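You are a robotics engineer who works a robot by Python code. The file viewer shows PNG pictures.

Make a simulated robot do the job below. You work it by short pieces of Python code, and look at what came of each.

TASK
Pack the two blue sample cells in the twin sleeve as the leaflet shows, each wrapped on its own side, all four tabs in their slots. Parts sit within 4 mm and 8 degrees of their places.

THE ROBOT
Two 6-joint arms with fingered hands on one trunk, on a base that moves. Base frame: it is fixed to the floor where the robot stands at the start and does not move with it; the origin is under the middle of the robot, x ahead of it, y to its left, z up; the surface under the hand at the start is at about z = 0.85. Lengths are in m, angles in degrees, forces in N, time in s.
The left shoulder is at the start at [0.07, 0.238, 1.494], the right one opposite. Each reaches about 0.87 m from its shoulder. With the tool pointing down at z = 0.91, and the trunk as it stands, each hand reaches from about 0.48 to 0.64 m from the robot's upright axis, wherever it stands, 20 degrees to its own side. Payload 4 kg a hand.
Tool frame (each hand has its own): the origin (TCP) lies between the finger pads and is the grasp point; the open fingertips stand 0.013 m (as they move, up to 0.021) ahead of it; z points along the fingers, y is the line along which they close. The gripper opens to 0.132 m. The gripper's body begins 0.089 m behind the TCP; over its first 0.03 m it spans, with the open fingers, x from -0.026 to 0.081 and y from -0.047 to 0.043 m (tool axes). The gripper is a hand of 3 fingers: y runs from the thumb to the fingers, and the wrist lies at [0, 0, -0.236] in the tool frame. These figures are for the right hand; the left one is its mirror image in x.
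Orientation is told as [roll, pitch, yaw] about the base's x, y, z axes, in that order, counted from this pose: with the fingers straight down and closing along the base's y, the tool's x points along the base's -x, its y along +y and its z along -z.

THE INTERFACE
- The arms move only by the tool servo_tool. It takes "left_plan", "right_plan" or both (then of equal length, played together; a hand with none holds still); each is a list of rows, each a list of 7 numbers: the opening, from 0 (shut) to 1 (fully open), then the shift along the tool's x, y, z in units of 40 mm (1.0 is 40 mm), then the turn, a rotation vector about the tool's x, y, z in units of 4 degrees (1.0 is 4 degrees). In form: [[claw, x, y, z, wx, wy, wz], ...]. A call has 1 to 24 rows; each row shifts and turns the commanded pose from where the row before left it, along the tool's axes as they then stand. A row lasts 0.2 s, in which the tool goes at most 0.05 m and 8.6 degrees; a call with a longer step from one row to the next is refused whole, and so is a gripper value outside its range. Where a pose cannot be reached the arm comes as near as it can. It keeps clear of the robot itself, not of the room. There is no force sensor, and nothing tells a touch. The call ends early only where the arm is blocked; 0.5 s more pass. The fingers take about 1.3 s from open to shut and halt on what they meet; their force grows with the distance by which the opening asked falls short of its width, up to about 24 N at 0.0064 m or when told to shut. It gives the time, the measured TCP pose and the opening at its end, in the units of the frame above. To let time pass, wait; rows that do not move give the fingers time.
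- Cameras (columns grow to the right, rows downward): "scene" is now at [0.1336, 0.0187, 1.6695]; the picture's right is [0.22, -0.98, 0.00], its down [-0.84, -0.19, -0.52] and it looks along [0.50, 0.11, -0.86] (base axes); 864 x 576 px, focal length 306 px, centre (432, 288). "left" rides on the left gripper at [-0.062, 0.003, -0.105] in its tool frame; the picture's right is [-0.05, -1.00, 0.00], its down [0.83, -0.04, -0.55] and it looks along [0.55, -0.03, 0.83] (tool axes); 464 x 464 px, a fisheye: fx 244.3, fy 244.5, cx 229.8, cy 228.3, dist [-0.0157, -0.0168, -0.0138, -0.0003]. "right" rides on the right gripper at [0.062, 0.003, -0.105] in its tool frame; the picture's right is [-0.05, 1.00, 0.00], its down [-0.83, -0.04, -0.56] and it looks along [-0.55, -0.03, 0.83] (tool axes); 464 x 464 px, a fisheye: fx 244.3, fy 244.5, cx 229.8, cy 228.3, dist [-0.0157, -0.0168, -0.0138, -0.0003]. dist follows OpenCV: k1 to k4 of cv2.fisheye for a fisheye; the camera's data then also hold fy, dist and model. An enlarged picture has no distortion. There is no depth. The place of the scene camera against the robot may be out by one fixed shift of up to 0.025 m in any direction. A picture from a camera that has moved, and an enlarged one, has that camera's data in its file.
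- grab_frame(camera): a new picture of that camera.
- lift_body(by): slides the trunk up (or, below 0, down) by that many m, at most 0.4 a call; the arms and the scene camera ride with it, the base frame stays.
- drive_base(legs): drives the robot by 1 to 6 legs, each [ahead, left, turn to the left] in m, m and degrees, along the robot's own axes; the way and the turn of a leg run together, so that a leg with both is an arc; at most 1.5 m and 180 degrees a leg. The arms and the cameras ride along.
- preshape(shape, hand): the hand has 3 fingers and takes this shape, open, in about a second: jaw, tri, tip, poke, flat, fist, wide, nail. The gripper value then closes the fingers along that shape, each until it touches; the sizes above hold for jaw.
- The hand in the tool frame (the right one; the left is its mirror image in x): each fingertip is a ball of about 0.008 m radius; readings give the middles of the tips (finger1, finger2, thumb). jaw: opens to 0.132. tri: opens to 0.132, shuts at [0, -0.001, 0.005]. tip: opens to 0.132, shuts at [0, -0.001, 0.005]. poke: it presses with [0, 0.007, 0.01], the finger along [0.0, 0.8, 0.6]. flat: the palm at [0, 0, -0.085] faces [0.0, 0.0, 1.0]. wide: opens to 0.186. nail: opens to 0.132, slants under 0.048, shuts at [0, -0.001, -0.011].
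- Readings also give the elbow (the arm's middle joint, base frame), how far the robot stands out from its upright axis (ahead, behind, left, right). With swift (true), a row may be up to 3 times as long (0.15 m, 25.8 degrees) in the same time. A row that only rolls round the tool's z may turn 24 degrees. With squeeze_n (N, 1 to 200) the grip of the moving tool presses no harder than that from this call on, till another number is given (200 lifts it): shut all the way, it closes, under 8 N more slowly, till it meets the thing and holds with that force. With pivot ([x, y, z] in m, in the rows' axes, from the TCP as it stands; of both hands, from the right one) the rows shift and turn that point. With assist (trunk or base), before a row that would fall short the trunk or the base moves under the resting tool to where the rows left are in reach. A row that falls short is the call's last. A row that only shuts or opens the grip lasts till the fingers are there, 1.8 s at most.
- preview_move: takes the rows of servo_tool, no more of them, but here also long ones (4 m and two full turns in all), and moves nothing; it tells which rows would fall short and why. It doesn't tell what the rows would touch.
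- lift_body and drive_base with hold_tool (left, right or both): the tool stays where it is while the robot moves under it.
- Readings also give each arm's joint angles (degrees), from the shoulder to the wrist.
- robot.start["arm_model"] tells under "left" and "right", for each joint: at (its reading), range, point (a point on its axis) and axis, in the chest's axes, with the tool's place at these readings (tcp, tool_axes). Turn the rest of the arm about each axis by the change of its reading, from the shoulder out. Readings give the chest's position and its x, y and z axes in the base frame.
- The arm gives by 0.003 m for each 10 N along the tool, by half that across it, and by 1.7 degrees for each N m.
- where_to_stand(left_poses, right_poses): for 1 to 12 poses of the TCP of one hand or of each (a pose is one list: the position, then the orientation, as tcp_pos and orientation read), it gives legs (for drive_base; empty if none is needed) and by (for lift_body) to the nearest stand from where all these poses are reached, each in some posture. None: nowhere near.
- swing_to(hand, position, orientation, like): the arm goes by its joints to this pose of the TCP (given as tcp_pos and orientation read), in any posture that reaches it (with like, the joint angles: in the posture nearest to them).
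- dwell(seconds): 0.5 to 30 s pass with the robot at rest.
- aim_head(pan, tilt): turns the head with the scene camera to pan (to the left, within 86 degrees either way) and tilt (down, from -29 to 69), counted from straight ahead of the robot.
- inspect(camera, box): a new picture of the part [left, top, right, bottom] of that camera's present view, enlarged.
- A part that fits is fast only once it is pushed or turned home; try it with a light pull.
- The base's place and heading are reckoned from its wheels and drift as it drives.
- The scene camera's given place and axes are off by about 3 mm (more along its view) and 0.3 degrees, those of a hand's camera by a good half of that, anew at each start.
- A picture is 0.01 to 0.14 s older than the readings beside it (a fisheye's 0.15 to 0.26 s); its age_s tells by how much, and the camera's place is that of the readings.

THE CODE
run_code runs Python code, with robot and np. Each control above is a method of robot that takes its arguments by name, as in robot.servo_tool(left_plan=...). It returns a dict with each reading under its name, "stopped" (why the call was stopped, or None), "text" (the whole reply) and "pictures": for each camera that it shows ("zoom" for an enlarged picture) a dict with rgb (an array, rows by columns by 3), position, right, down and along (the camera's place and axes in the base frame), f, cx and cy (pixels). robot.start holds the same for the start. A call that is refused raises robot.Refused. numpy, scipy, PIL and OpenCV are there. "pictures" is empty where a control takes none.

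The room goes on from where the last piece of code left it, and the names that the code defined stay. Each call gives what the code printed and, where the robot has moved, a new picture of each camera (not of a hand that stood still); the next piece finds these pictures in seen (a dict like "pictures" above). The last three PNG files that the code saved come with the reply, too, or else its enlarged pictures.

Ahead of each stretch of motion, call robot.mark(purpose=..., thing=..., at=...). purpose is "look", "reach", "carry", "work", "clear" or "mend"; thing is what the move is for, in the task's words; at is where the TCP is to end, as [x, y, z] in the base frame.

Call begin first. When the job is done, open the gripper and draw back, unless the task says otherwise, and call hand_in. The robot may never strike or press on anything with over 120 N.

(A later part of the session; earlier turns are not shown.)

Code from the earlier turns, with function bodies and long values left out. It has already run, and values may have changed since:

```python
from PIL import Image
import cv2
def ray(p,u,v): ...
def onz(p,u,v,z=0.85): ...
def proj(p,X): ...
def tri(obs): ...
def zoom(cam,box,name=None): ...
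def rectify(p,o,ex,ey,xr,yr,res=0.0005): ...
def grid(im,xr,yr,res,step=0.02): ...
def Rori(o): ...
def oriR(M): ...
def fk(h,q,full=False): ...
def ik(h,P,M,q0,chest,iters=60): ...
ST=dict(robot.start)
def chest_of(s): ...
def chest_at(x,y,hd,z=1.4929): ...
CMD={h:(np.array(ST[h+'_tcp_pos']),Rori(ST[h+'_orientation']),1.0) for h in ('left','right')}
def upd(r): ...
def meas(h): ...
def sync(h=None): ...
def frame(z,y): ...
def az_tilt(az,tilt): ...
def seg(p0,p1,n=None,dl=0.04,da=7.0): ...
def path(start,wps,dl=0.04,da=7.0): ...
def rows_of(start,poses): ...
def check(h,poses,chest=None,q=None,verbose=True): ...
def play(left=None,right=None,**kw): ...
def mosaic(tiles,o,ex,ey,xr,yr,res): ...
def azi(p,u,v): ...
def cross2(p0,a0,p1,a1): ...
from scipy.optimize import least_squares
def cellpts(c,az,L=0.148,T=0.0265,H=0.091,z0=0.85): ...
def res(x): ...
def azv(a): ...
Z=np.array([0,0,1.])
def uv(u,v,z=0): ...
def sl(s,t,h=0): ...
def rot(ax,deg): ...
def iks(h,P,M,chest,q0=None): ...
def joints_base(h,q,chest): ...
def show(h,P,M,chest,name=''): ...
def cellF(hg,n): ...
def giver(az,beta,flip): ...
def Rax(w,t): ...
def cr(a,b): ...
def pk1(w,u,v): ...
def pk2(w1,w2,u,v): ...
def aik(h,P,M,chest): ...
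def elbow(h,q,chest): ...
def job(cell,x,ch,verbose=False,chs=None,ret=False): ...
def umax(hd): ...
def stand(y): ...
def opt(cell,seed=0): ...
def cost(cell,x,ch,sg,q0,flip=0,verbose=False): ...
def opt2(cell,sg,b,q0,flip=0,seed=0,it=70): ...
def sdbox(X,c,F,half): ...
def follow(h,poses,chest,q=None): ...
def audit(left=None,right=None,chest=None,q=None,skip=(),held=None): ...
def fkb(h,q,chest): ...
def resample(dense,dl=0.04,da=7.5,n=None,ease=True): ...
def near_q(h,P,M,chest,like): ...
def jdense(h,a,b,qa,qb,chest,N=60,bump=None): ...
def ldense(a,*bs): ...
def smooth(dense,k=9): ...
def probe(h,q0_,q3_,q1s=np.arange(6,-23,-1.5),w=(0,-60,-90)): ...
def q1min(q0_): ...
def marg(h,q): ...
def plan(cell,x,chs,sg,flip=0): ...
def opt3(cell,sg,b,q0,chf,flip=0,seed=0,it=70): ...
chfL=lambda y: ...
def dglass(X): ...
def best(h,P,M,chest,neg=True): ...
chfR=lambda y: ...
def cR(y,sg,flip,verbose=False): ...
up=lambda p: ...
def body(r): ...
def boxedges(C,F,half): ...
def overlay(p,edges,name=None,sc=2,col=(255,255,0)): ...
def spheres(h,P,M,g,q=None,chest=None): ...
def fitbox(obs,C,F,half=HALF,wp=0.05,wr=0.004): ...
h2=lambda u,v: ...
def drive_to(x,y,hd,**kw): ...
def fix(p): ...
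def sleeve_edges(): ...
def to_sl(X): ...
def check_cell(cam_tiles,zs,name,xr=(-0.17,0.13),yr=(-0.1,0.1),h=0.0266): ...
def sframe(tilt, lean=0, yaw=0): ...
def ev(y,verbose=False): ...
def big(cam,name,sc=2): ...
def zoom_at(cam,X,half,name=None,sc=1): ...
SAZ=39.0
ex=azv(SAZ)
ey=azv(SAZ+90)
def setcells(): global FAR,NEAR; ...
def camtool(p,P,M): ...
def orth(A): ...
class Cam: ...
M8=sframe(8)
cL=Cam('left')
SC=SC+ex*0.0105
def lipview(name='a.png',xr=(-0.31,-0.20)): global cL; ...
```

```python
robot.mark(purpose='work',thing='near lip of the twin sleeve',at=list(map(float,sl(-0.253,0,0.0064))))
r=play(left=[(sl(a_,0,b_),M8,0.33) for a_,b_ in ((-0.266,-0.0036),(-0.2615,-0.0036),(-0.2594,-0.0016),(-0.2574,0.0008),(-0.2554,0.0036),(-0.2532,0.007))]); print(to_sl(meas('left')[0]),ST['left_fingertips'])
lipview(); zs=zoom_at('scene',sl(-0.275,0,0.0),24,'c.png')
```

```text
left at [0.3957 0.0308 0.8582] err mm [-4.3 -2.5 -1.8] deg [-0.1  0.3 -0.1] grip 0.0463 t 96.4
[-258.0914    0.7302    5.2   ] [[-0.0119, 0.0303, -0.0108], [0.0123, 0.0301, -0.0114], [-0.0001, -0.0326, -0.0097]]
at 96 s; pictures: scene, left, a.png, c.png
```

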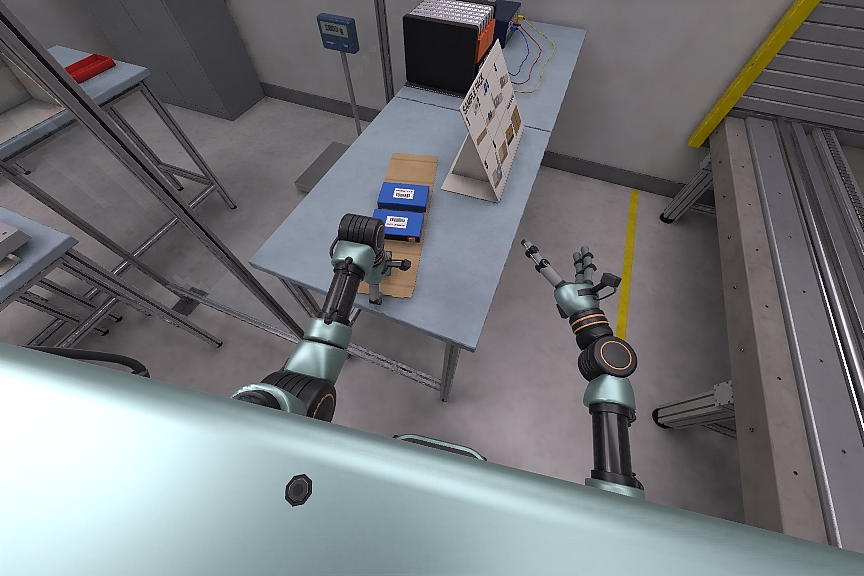

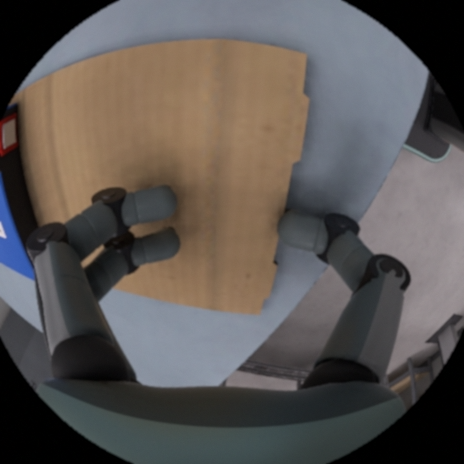

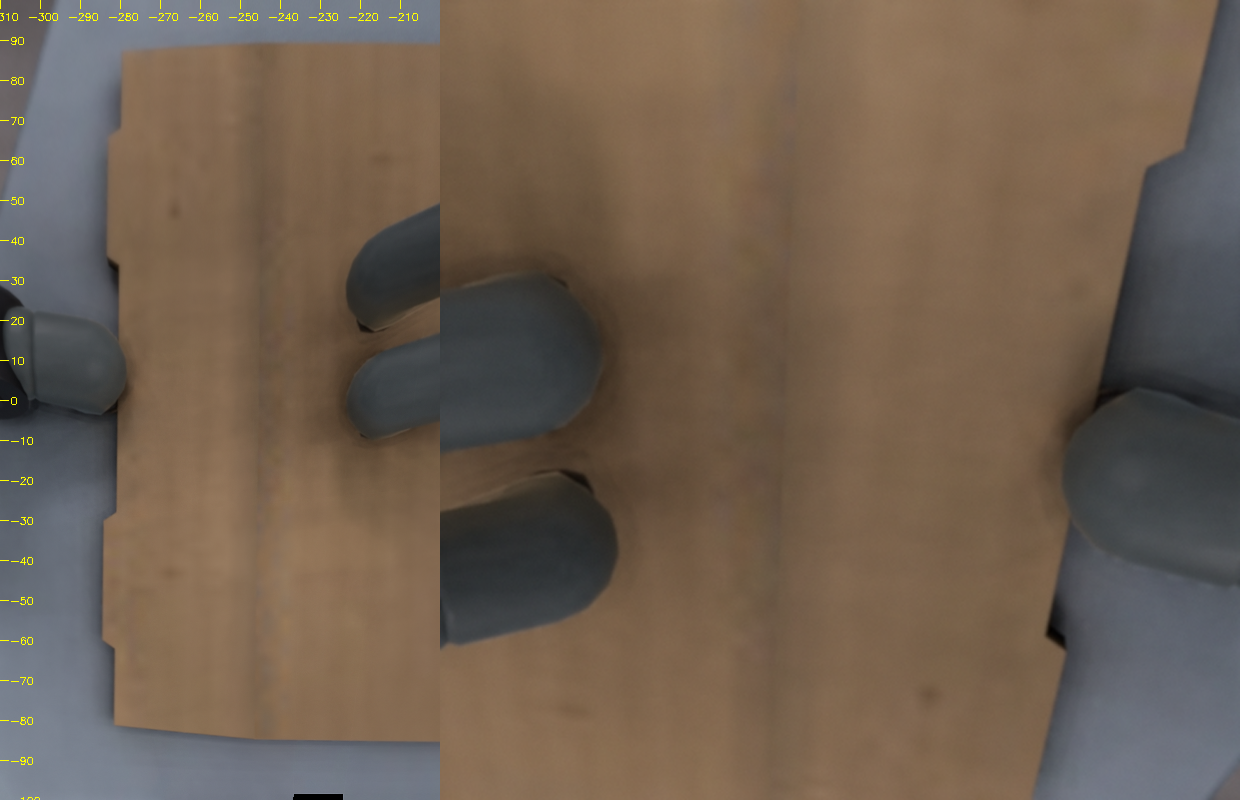

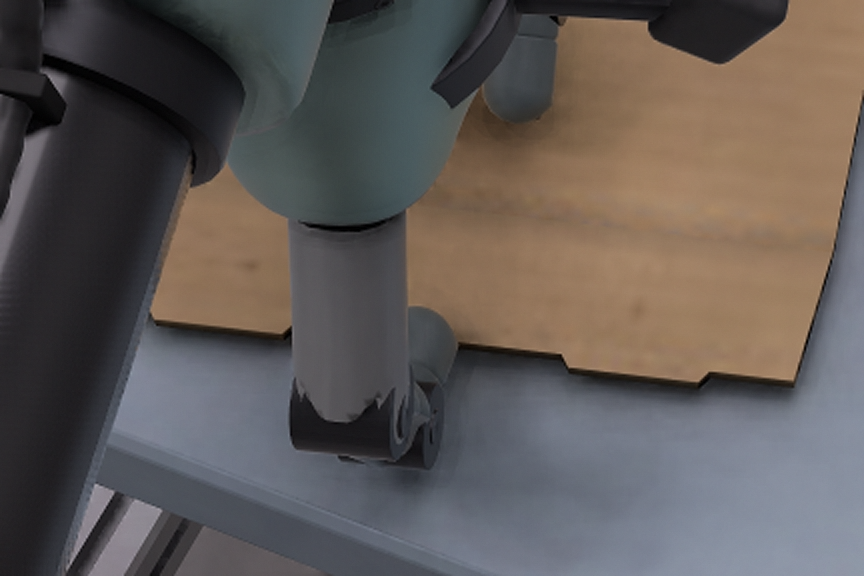

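```python
PN=np.array([0,-0.0255,-0.002])
def nailpose(s_,h_,tilt,g=0.33,t_=0,pn=PN): M=sframe(tilt); return (sl(s_,t_,h_)-M@pn,M,g)
def arc(al,r_,sc=-0.2503,hc=-0.0015): return sc-r_*np.cos(np.radians(al)),hc+r_*np.sin(np.radians(al))
print(to_sl(CMD['left'][0]+CMD['left'][1]@PN))
ps=[nailpose(*arc(al,0.0292),ti) for al,ti in ((15,4),(16.5,0),(18,-4),(22,-9),(27,-12),(33,-15.5),(39,-18),(45,-20.5))]
audit(ps,None)
robot.mark(purpose='work',thing='near lip of the twin sleeve',at=list(map(float,ps[-1][0])))
r=play(left=ps); print(to_sl(meas('left')[0]),ST['left_fingertips'])
big('left','a.png'); zs=zoom_at('scene',sl(-0.25,0,0.0),36,'c.png')
```

```text
[-278.7302   -0.        5.4316]
left 8 rows; unreachable 0 margin 9.2 maxstep 7.0 end q [  37.    0.    0.   48.    2. -106.    6.]
  clear {'table': -0.011, 'glass': 0.312, 'leaf': 0.246, 'leafback': 0.301, 'leafbase': 0.314, 'cellN': 0.065, 'cellF': 0.184}
  arm-arm 0.239 at row 0
left at [0.4034 0.0365 0.8616] err mm [-0.8 -0.2  0.3] deg [-0.2 -0.2  0. ] grip 0.0418 t 98.4
[-248.5203    0.3141    8.6   ] [[-0.0122, 0.0288, -0.0111], [0.0123, 0.029, -0.0114], [-0.0004, -0.0305, -0.0122]]
at 98 s; pictures: scene, left, a.png, c.png
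```

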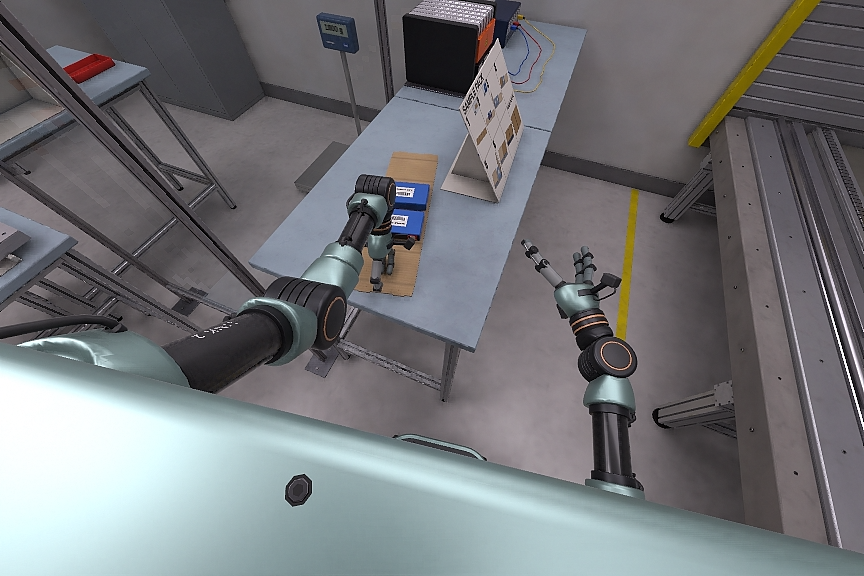

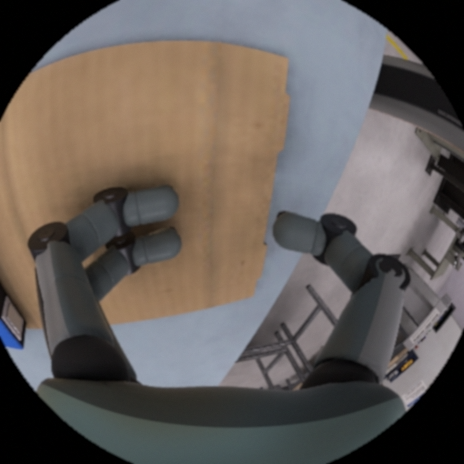

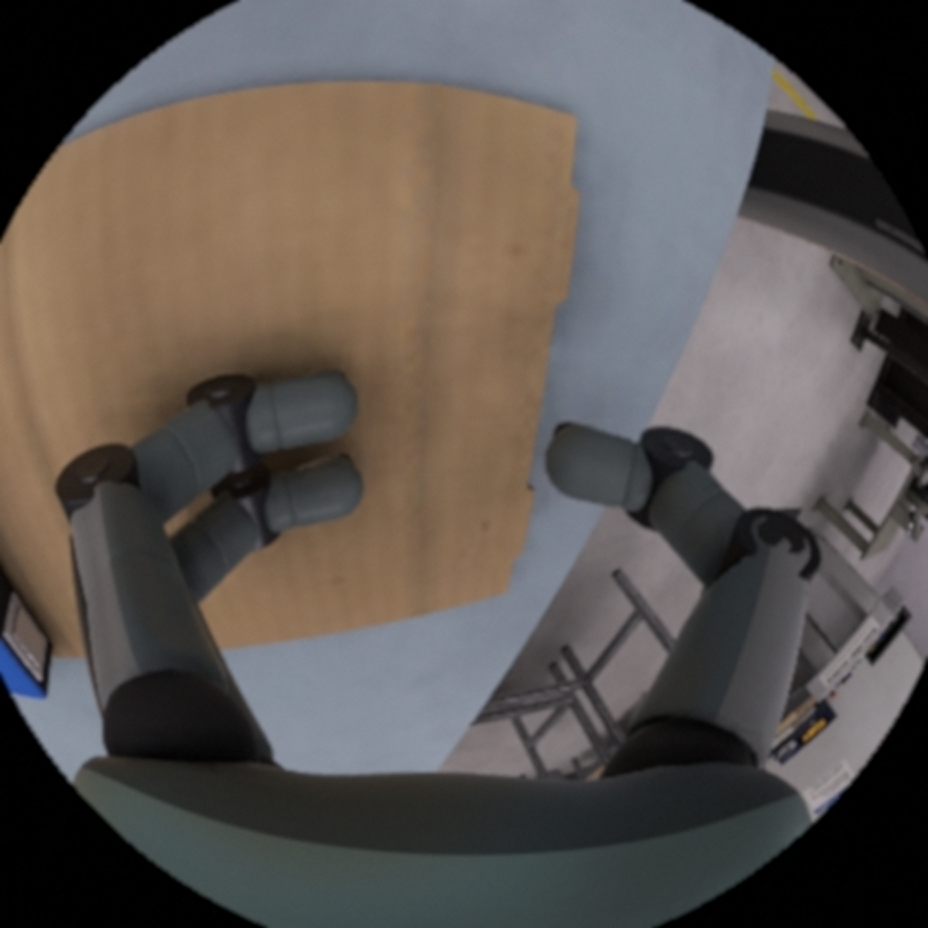

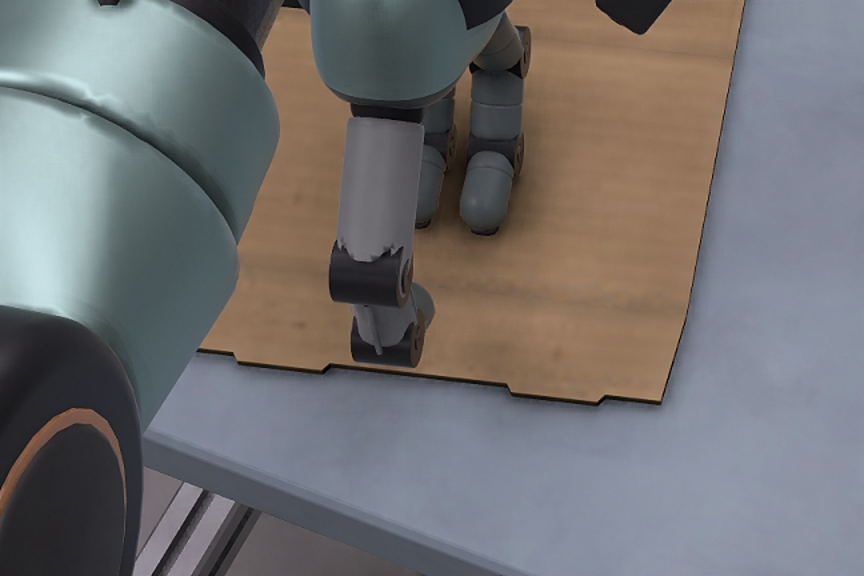

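```python
cL=Cam('left'); T3=cL.tiles(); xr=(-0.31,-0.10); yr=(-0.1,0.1)
zs=zoom_at('scene',sl(-0.2,0,0.0),60)
Image.fromarray(np.hstack([grid(mosaic(T_,SC,ex,ey,xr,yr,0.0003),xr,yr,0.0003,0.02) for T_ in (T3,[zs])])).save('a.png')
ch=chest_of(ST)
for zc in (ch[0][2],1.43):
    c=(np.array([ch[0][0],ch[0][1],zc]),ch[1])
    for gam in (0,20,40,60,80):
        out=[]
        for ti in (8,16,24):
            p=nailpose(*arc(gam,0.135,sc=-0.1385),ti); b=best('left',p[0],p[1],c); out.append((ti,round(b[0],1)))
        print(round(zc,3),gam,out)
```

```text
1.375 0 [(8, np.float64(22.0)), (16, np.float64(19.7)), (24, np.float64(17.2))]
1.375 20 [(8, np.float64(16.5)), (16, np.float64(19.4)), (24, np.float64(16.5))]
1.375 40 [(8, np.float64(11.3)), (16, np.float64(17.6)), (24, np.float64(17.9))]
1.375 60 [(8, np.float64(9.7)), (16, np.float64(15.1)), (24, np.float64(20.8))]
1.375 80 [(8, np.float64(12.4)), (16, np.float64(16.8)), (24, np.float64(22.8))]
1.43 0 [(8, np.float64(22.7)), (16, np.float64(20.8)), (24, np.float64(18.8))]
1.43 20 [(8, np.float64(22.7)), (16, np.float64(20.5)), (24, np.float64(18.2))]
1.43 40 [(8, np.float64(20.5)), (16, np.float64(21.6)), (24, np.float64(19.2))]
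1.43 60 [(8, np.float64(18.5)), (16, np.float64(24.2)), (24, np.float64(21.6))]
1.43 80 [(8, np.float64(21.0)), (16, np.float64(25.5)), (24, np.float64(27.5))]
at 98 s; pictures: a.png
```

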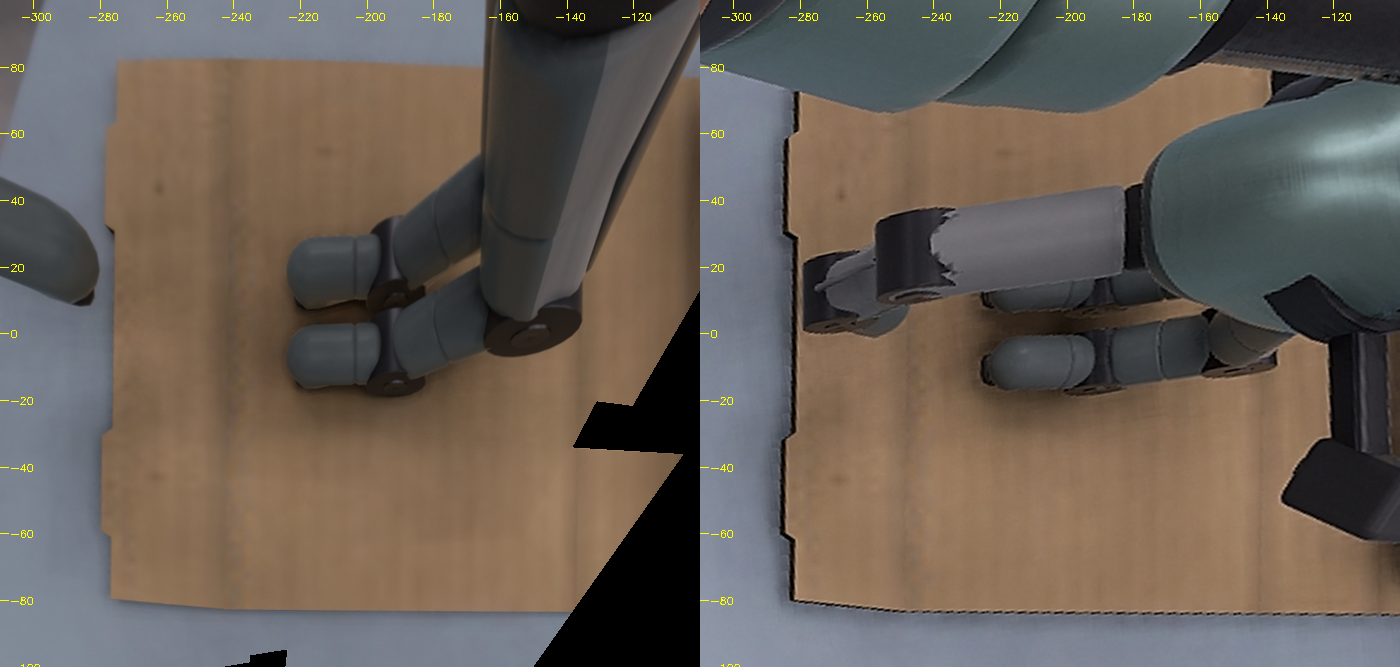

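```python
SC=SC+ex*0.0113; setcells(); PN=np.array([0,-0.024,-0.002])
robot.mark(purpose='mend',thing='near lip of the twin sleeve',at=list(map(float,sl(-0.27,0,-0.0036))))
d=ldense(CMD['left'],(sl(-0.268,0,0.016),sframe(0),0.33),(sl(-0.2705,0,0.006),M8,0.33))
ps=resample(smooth(d,8),dl=0.008,da=6)+[(sl(-0.2705,0,0.0005),M8,0.33),(sl(-0.2705,0,-0.0036),M8,0.33)]
r=play(left=ps); print(to_sl(meas('left')[0]),ST['left_fingertips'])
lipview()
```

```text
left at [0.3943 0.0298 0.8493] err mm [-1.   0.3 -0.1] deg [-0.1  0.  -0.1] grip 0.0438 t 100.4
[-271.1087    0.8341   -3.7   ] [[-0.0114, 0.0298, -0.0112], [0.0118, 0.0298, -0.0103], [0.0005, -0.0298, -0.0122]]
at 100 s; pictures: scene, left, a.png
```

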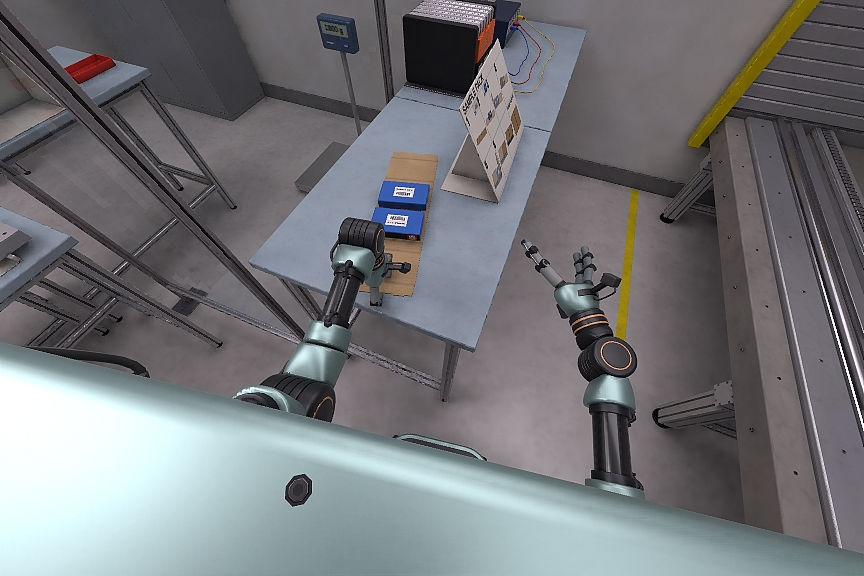

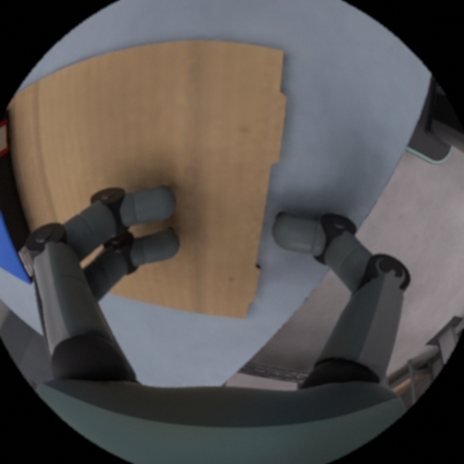

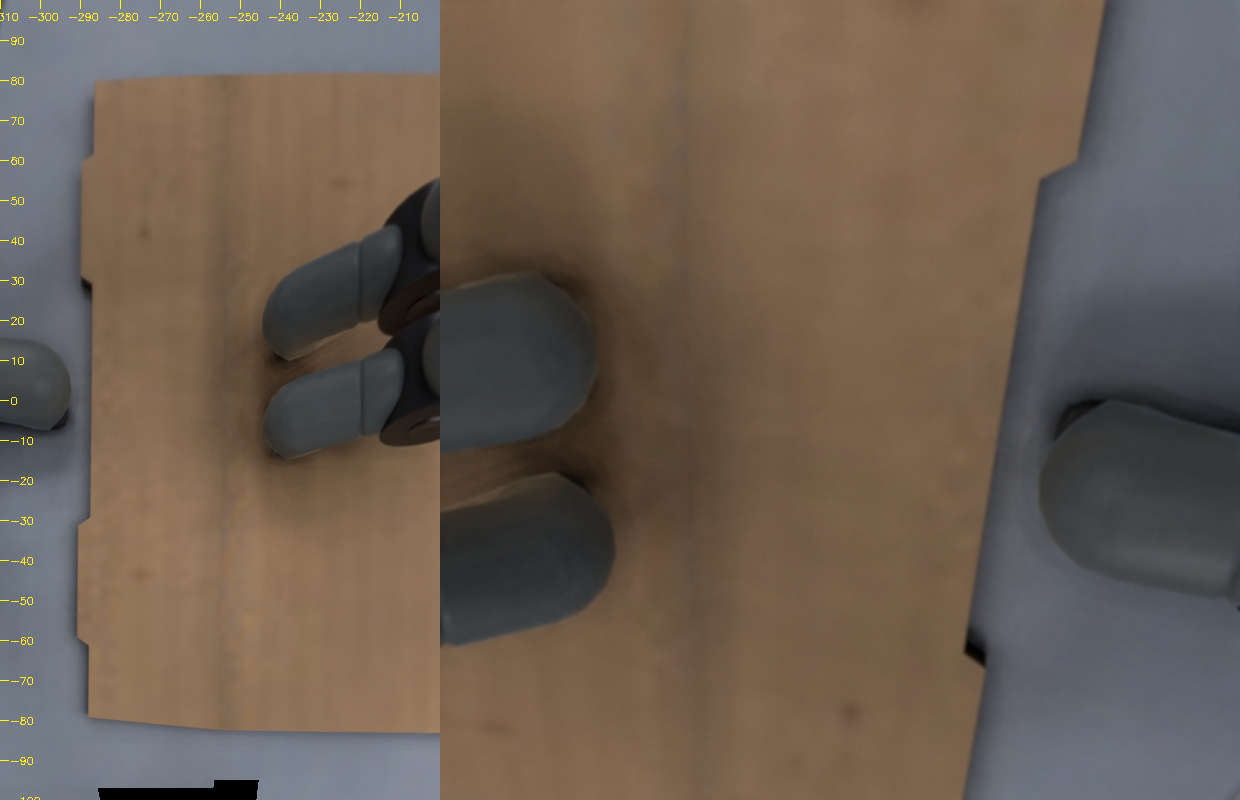

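```python
ps=[(sl(a_,0,b_),M8,0.33) for a_,b_ in ((-0.2655,-0.0038),(-0.2610,-0.0038),(-0.2590,-0.0014),(-0.2574,0.0014),(-0.2560,0.0046))]
ps+=[nailpose(*arc(gam,0.1348-0.00004*gam,sc=-0.1453),8) for gam in (4,7,10,13.5,17,21,25)]
print([to_sl(p[0]).round(1) for p in ps])
robot.mark(purpose='work',thing='near flap of the twin sleeve',at=list(map(float,ps[-1][0])))
r=play(left=ps); print(to_sl(meas('left')[0]),ST['left_fingertips'])
big('left','a.png'); zs=zoom_at('scene',sl(-0.18,0,0.03),60,'c.png')
```

```text
[array([-265.5,   -0. ,   -3.8]), array([-261. ,   -0. ,   -3.8]), array([-259. ,   -0. ,   -1.4]), array([-257.4,   -0. ,    1.4]), array([-256. ,   -0. ,    4.6]), array([-254.1,   -0. ,    9.5]), array([-253.3,   -0. ,   16.5]), array([-252.1,   -0. ,   23.4]), array([-250.3,   -0. ,   31.4]), array([-248. ,   -0. ,   39.3]), array([-244.8,   -0. ,   48.1]), array([-241. ,   -0. ,   56.6])]
left at [0.4145 0.0441 0.9078] err mm [-3.7 -4.  -1.8] deg [-0.3  0.2 -0.2] grip 0.0431 t 103.3
[-246.4111   -0.765    54.8   ] [[-0.0114, 0.0298, -0.0112], [0.0118, 0.0298, -0.0103], [0.0005, -0.0298, -0.0122]]
at 103 s; pictures: scene, left, a.png, c.png
```

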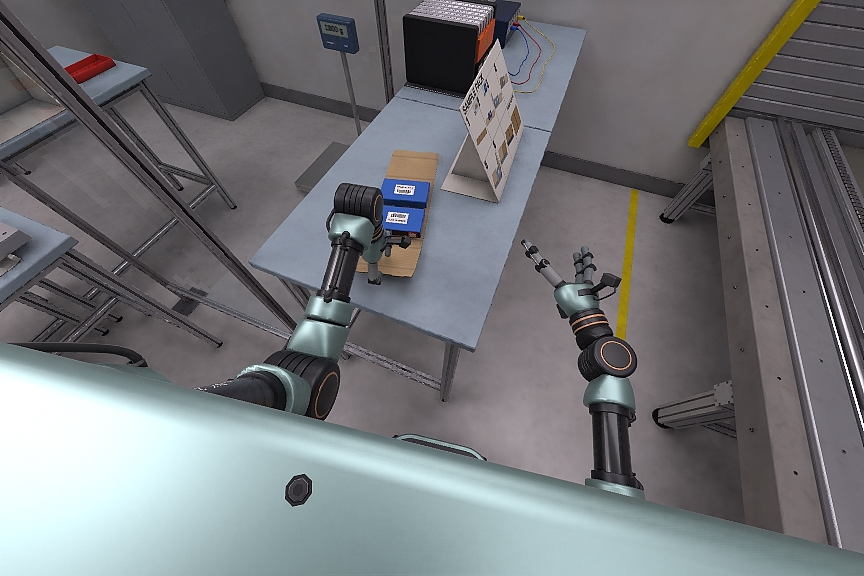

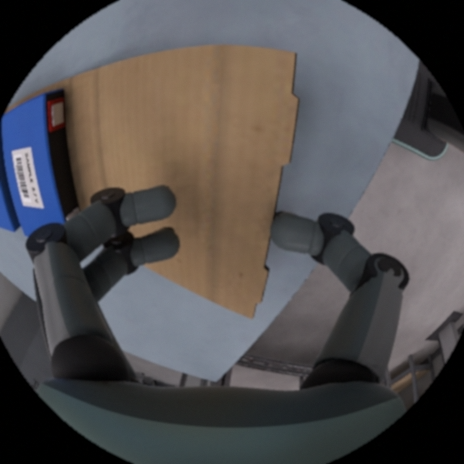

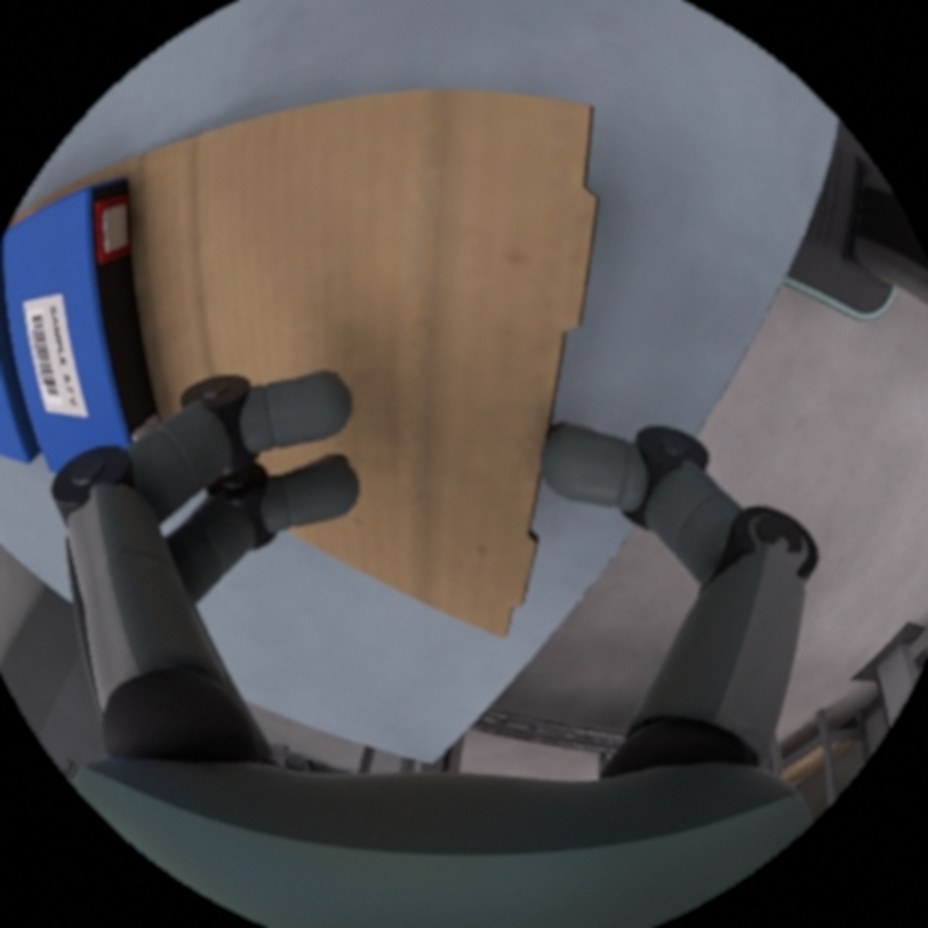

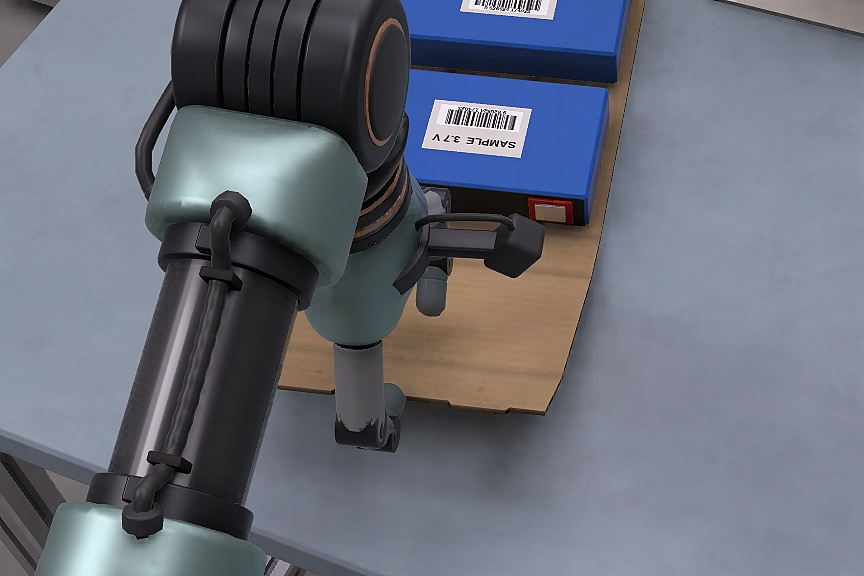

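```python
L1,L2,L3=0.036,0.106,0.033; O1=0.1125
def chain(th,side=-1,off=(0,0,0)):
    # returns f(panel, d, t): point at distance d along a panel (0 base from the middle,1 wall,2 lid,3 lip)
    e=azv(SAZ+off[2])*side; w=azv(SAZ+off[2]+90); c=SC+azv(SAZ)*off[0]+azv(SAZ+90)*off[1]
    a=np.radians(np.cumsum([0]+list(th))); dirs=[e*np.cos(x)+Z*np.sin(x) for x in a]; o=[c]
    for k,l in enumerate((O1,L1,L2)): o.append(o[-1]+dirs[k]*l)
    nrm=[-e*np.sin(x)+Z*np.cos(x) for x in a]
    return lambda k,d,t,n=0: o[k]+dirs[k]*d+w*t+nrm[k]*n
def flap_edges(th,side=-1,off=(0,0,0)):
    f=chain(th,side,off); E=[]
    for k,l in ((0,O1),(1,L1),(2,L2)):
        E+=[(f(k,0,b*0.082),f(k,l,b*0.082)) for b in(-1,1)]+[(f(k,l,-0.082),f(k,l,0.082))]
    pts=[(0,-0.082),(L3,-0.0795),(L3,-0.0615),(L3+0.003,-0.0595),(L3+0.003,-0.031),(L3,-0.029)]; pts+=[(d,-t) for d,t in pts[::-1]]
    E+=[(f(3,*a),f(3,*b)) for a,b in zip(pts[:-1],pts[1:])]
    for b in(-1,1):
        q=[f(0,0.0034,b*0.028),f(0,0.0084,b*0.028),f(0,0.0084,b*0.062),f(0,0.0034,b*0.062)]; E+=[(q[i],q[(i+1)%4]) for i in range(4)]
    return E
def fitflap(obs,th0,side=-1,wo=(0.1,0.2,0.0005),cells=()):
    def f(x):
        g=chain(x[:3],side,(x[3],x[4],x[5])); out=[]
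        for p,px,k in obs: out+=list(np.cross(g(*k)-np.array(p['position']),ray(p,*px)))
        return np.r_[out,x[3:]*np.array(wo),(x[:3]-th0)*1e-6]
    s=least_squares(f,np.r_[th0,0,0,0],x_scale=[1,1,1,0.001,0.001,1]); r_=f(s.x)[:3*len(obs)].reshape(-1,3)
    print('angles',s.x[:3].round(1),'off',(s.x[3:5]*1000).round(1),s.x[5].round(1),'res',(np.linalg.norm(r_,axis=1)*1000).round(1)); return s.x[:3],s.x[3:]
Pm,Mm=meas('left'); cL=Cam('left',((Pm+CMD['left'][0])/2-ex*0.001,CMD['left'][1])); p=cL.p
obs=[(p,h2(591,105),(3,L3,-0.0795)),(p,h2(506,637),(3,L3,0.0795)),(p,h2(596,197),(3,L3+0.003,-0.0595)),(p,h2(580,326),(3,L3+0.003,-0.031)),(p,h2(446,90),(3,0,-0.082)),(p,h2(422,603),(3,0,0.082)),(p,h2(191,137),(2,0,-0.082)),(p,h2(143,155),(1,0,-0.082)),
     (p,h2(93,187),(0,0.1044,-0.0735,0.026)),(p,h2(5,235),(0,0.0144,-0.0735,0.026))]
th,off=fitflap(obs,np.array([5,15,10.]))
overlay(p,flap_edges(th,-1,off),'a.png'); overlay(zs,flap_edges(th,-1,off),'b.png',sc=1)
```

```text
angles [14.5  6.2 -0.9] off [11.3 -2.5] -0.5 res [0.3 0.3 0.  0.5 0.5 1.3 0.6 0.3 1.3 1.8]
at 103 s; pictures: a.png, b.png
```

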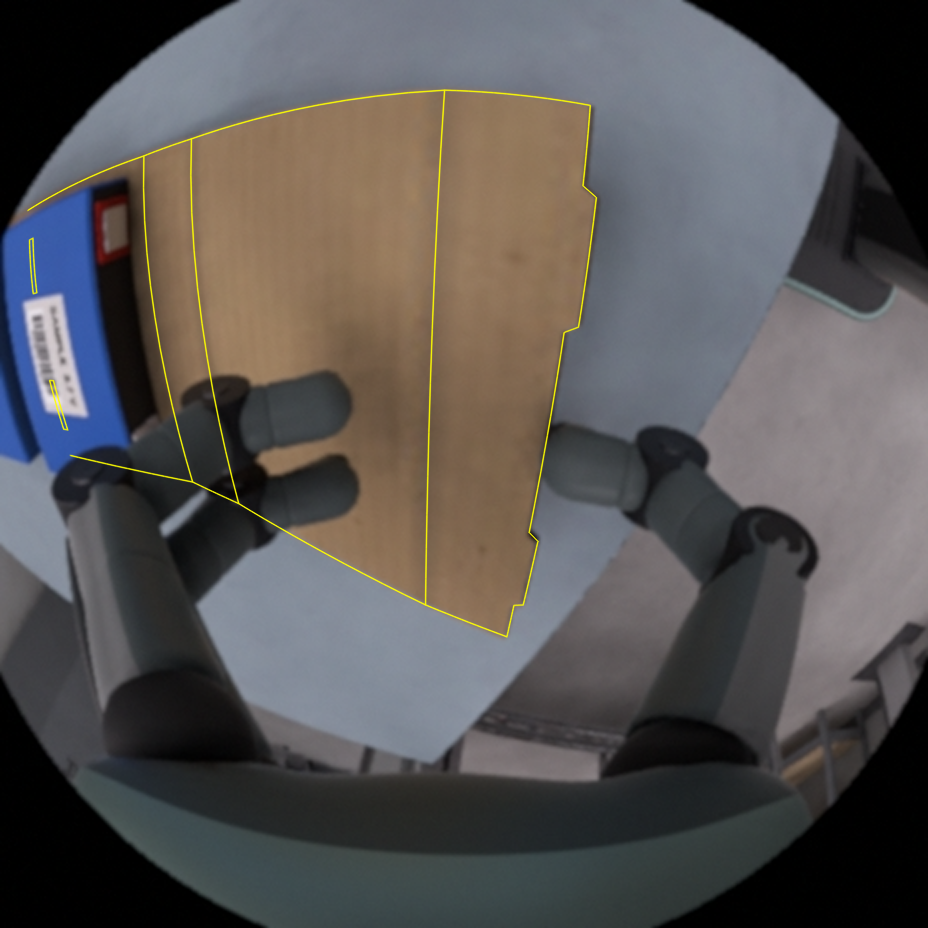

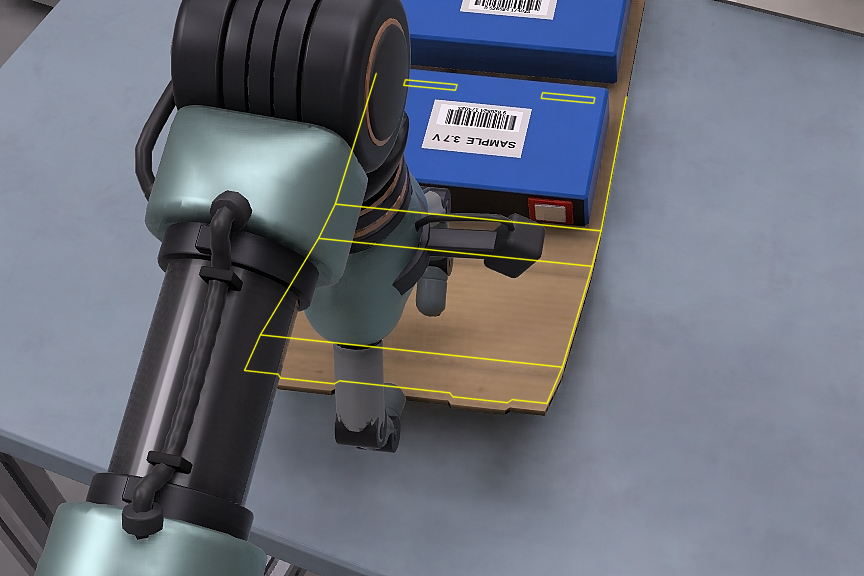

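```python
SC=SC+ex*off[0]+ey*(-0.0015); setcells()
def nail_now(): return CMD['left'][0]+CMD['left'][1]@PN
f=chain(th); E=f(3,L3,0); Np=nail_now(); print(to_sl(E),to_sl(Np))
dirL=lambda th_,side=-1: ex*side*np.cos(np.radians(sum(th_)))+Z*np.sin(np.radians(sum(th_)))
nrmL=lambda th_,side=-1: -ex*side*np.sin(np.radians(sum(th_)))+Z*np.cos(np.radians(sum(th_)))
pr,pt=(Np-E)@dirL(th),(Np-E)@nrmL(th); tN=(Np-E)@ey; print(pr,pt)
ps=[]
for k in np.linspace(0,1,11)[1:]:
    th_=np.array([14.5,6.2,0])+k*np.array([27,14,2]); X=chain(th_)(3,L3,tN)+pr*dirL(th_)+pt*nrmL(th_); ps.append((X-M8@PN,M8,0.33))
print([to_sl(p[0]).round(1) for p in ps]); audit(ps,None)
robot.mark(purpose='work',thing='near flap of the twin sleeve',at=list(map(float,ps[-1][0])))
r=play(left=ps); print(to_sl(meas('left')[0]),ST['left_fingertips'])
big('left','a.png'); zs=zoom_at('scene',sl(-0.15,0,0.06),60,'c.png')
```

```text
[-277.52     -0.       57.7732] [-276.4011    1.5      55.2551]
-0.0019076542682483807 -0.0019883443906103305
[array([-248.1,    1.5,   67.8]), array([-243.2,    1.5,   78.3]), array([-237.6,    1.5,   88.5]), array([-231.3,    1.5,   98.2]), array([-224.4,    1.5,  107.5]), array([-216.8,    1.5,  116.3]), array([-208.7,    1.5,  124.5]), array([-200. ,    1.5,  132.1]), array([-190.8,    1.5,  139.2]), array([-181.2,    1.5,  145.5])]
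left 10 rows; unreachable 0 margin 7.9 maxstep 2.0 end q [  34.   -0.    0.   81.   -1. -107.    5.]
  clear {'table': 0.055, 'glass': 0.307, 'leaf': 0.249, 'leafback': 0.294, 'leafbase': 0.3, 'cellN': 0.108, 'cellF': 0.196}
  arm-arm 0.223 at row 2
left at [0.4721 0.0921 0.9982] err mm [-1.4 -0.7 -0.3] deg [-0.2  0.1 -0.1] grip 0.0432 t 105.7
[-182.7627    1.7891  145.2   ] [[-0.0114, 0.0298, -0.0112], [0.0118, 0.0298, -0.0103], [0.0006, -0.031, -0.0117]]
at 106 s; pictures: scene, left, a.png, c.png
```

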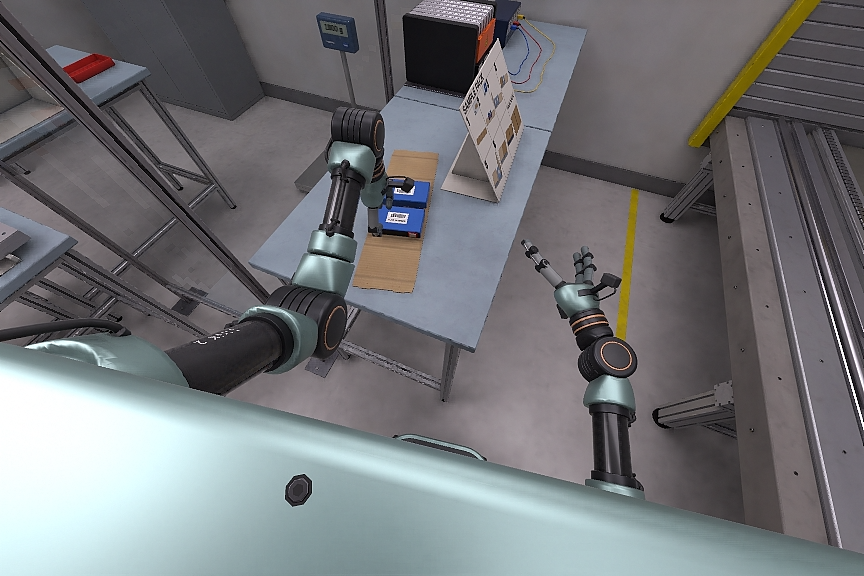

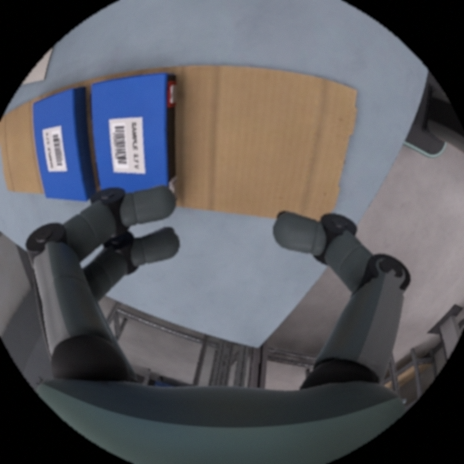

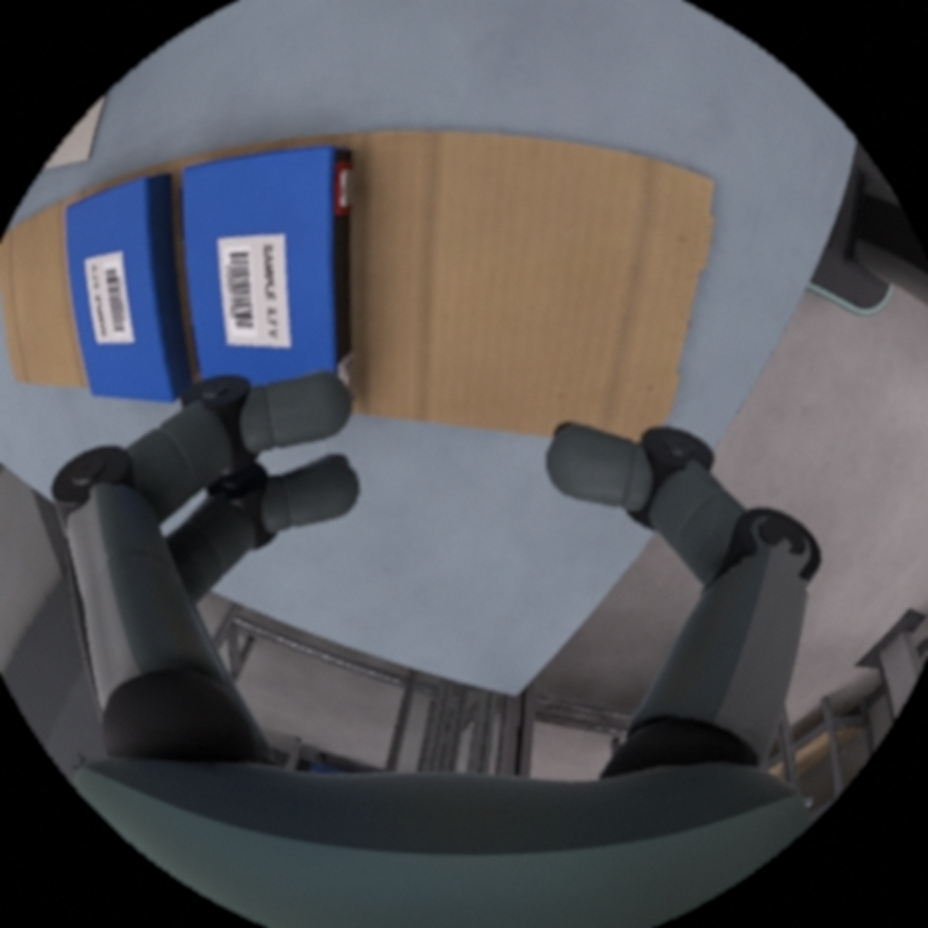

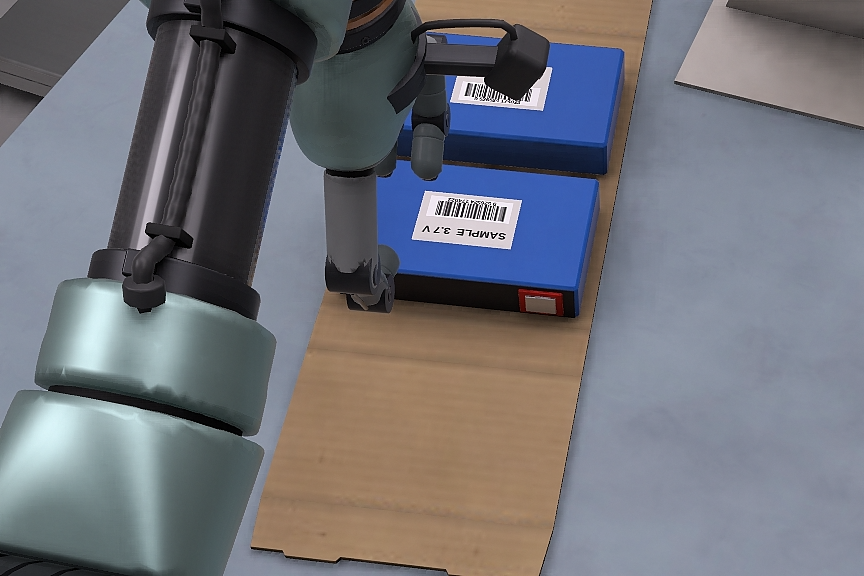

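```python
cL=Cam('left'); T3=cL.tiles(); xr=(-0.31,0.02); yr=(-0.1,0.1)
zs=zoom_at('scene',sl(-0.15,0,0.0),70)
Image.fromarray(np.vstack([grid(mosaic(T_,SC,ex,ey,xr,yr,0.0004),xr,yr,0.0004,0.02) for T_ in (T3,[zs])])).save('a.png')
print(SC,SC-np.array([0.5892,0.1758,0.853]))
```

```text
[0.6153 0.2057 0.853 ] [0.0261 0.0299 0.    ]
at 106 s; pictures: a.png
```

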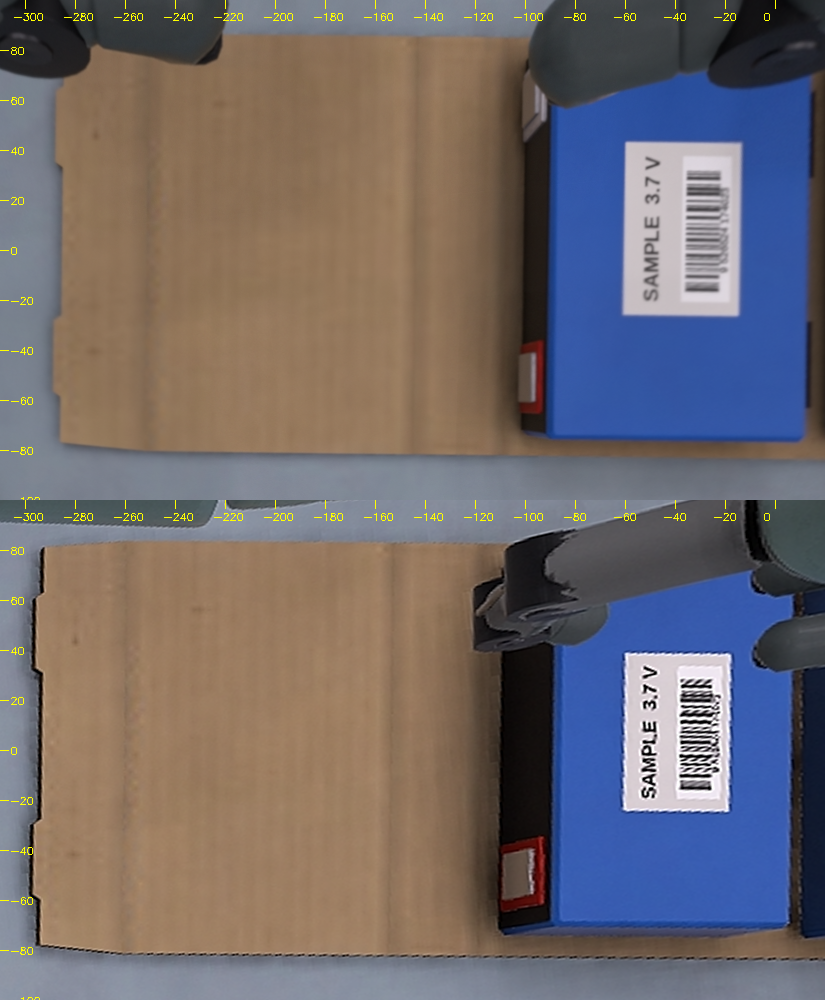

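```python
lipc=sl(-0.2857,0.0025); SAZ=38.4; ex=azv(SAZ); ey=azv(SAZ+90); SC=lipc+ex*0.2875; setcells(); M8=sframe(8)
robot.mark(purpose='mend',thing='near lip of the twin sleeve',at=list(map(float,sl(-0.27,0,-0.0036))))
d=ldense(CMD['left'],(sl(-0.268,0,0.035),M8,0.33),(sl(-0.2705,0,0.008),M8,0.33))
ps=resample(smooth(d,8),dl=0.03)+[(sl(-0.2705,0,0.0015),M8,0.33),(sl(-0.2705,0,-0.0036),M8,0.33)]
r=play(left=ps); print(to_sl(meas('left')[0]),ST['left_fingertips'])
lipview()
```

```text
left at [0.4026 0.039  0.8497] err mm [-2.4  0.6  0.3] deg [-0.1  0.2  0. ] grip 0.0433 t 108.0
[-272.0105    1.9228   -3.3   ] [[-0.0114, 0.0298, -0.0112], [0.0118, 0.0298, -0.0103], [-0.0006, -0.0298, -0.0133]]
at 108 s; pictures: scene, left, a.png
```

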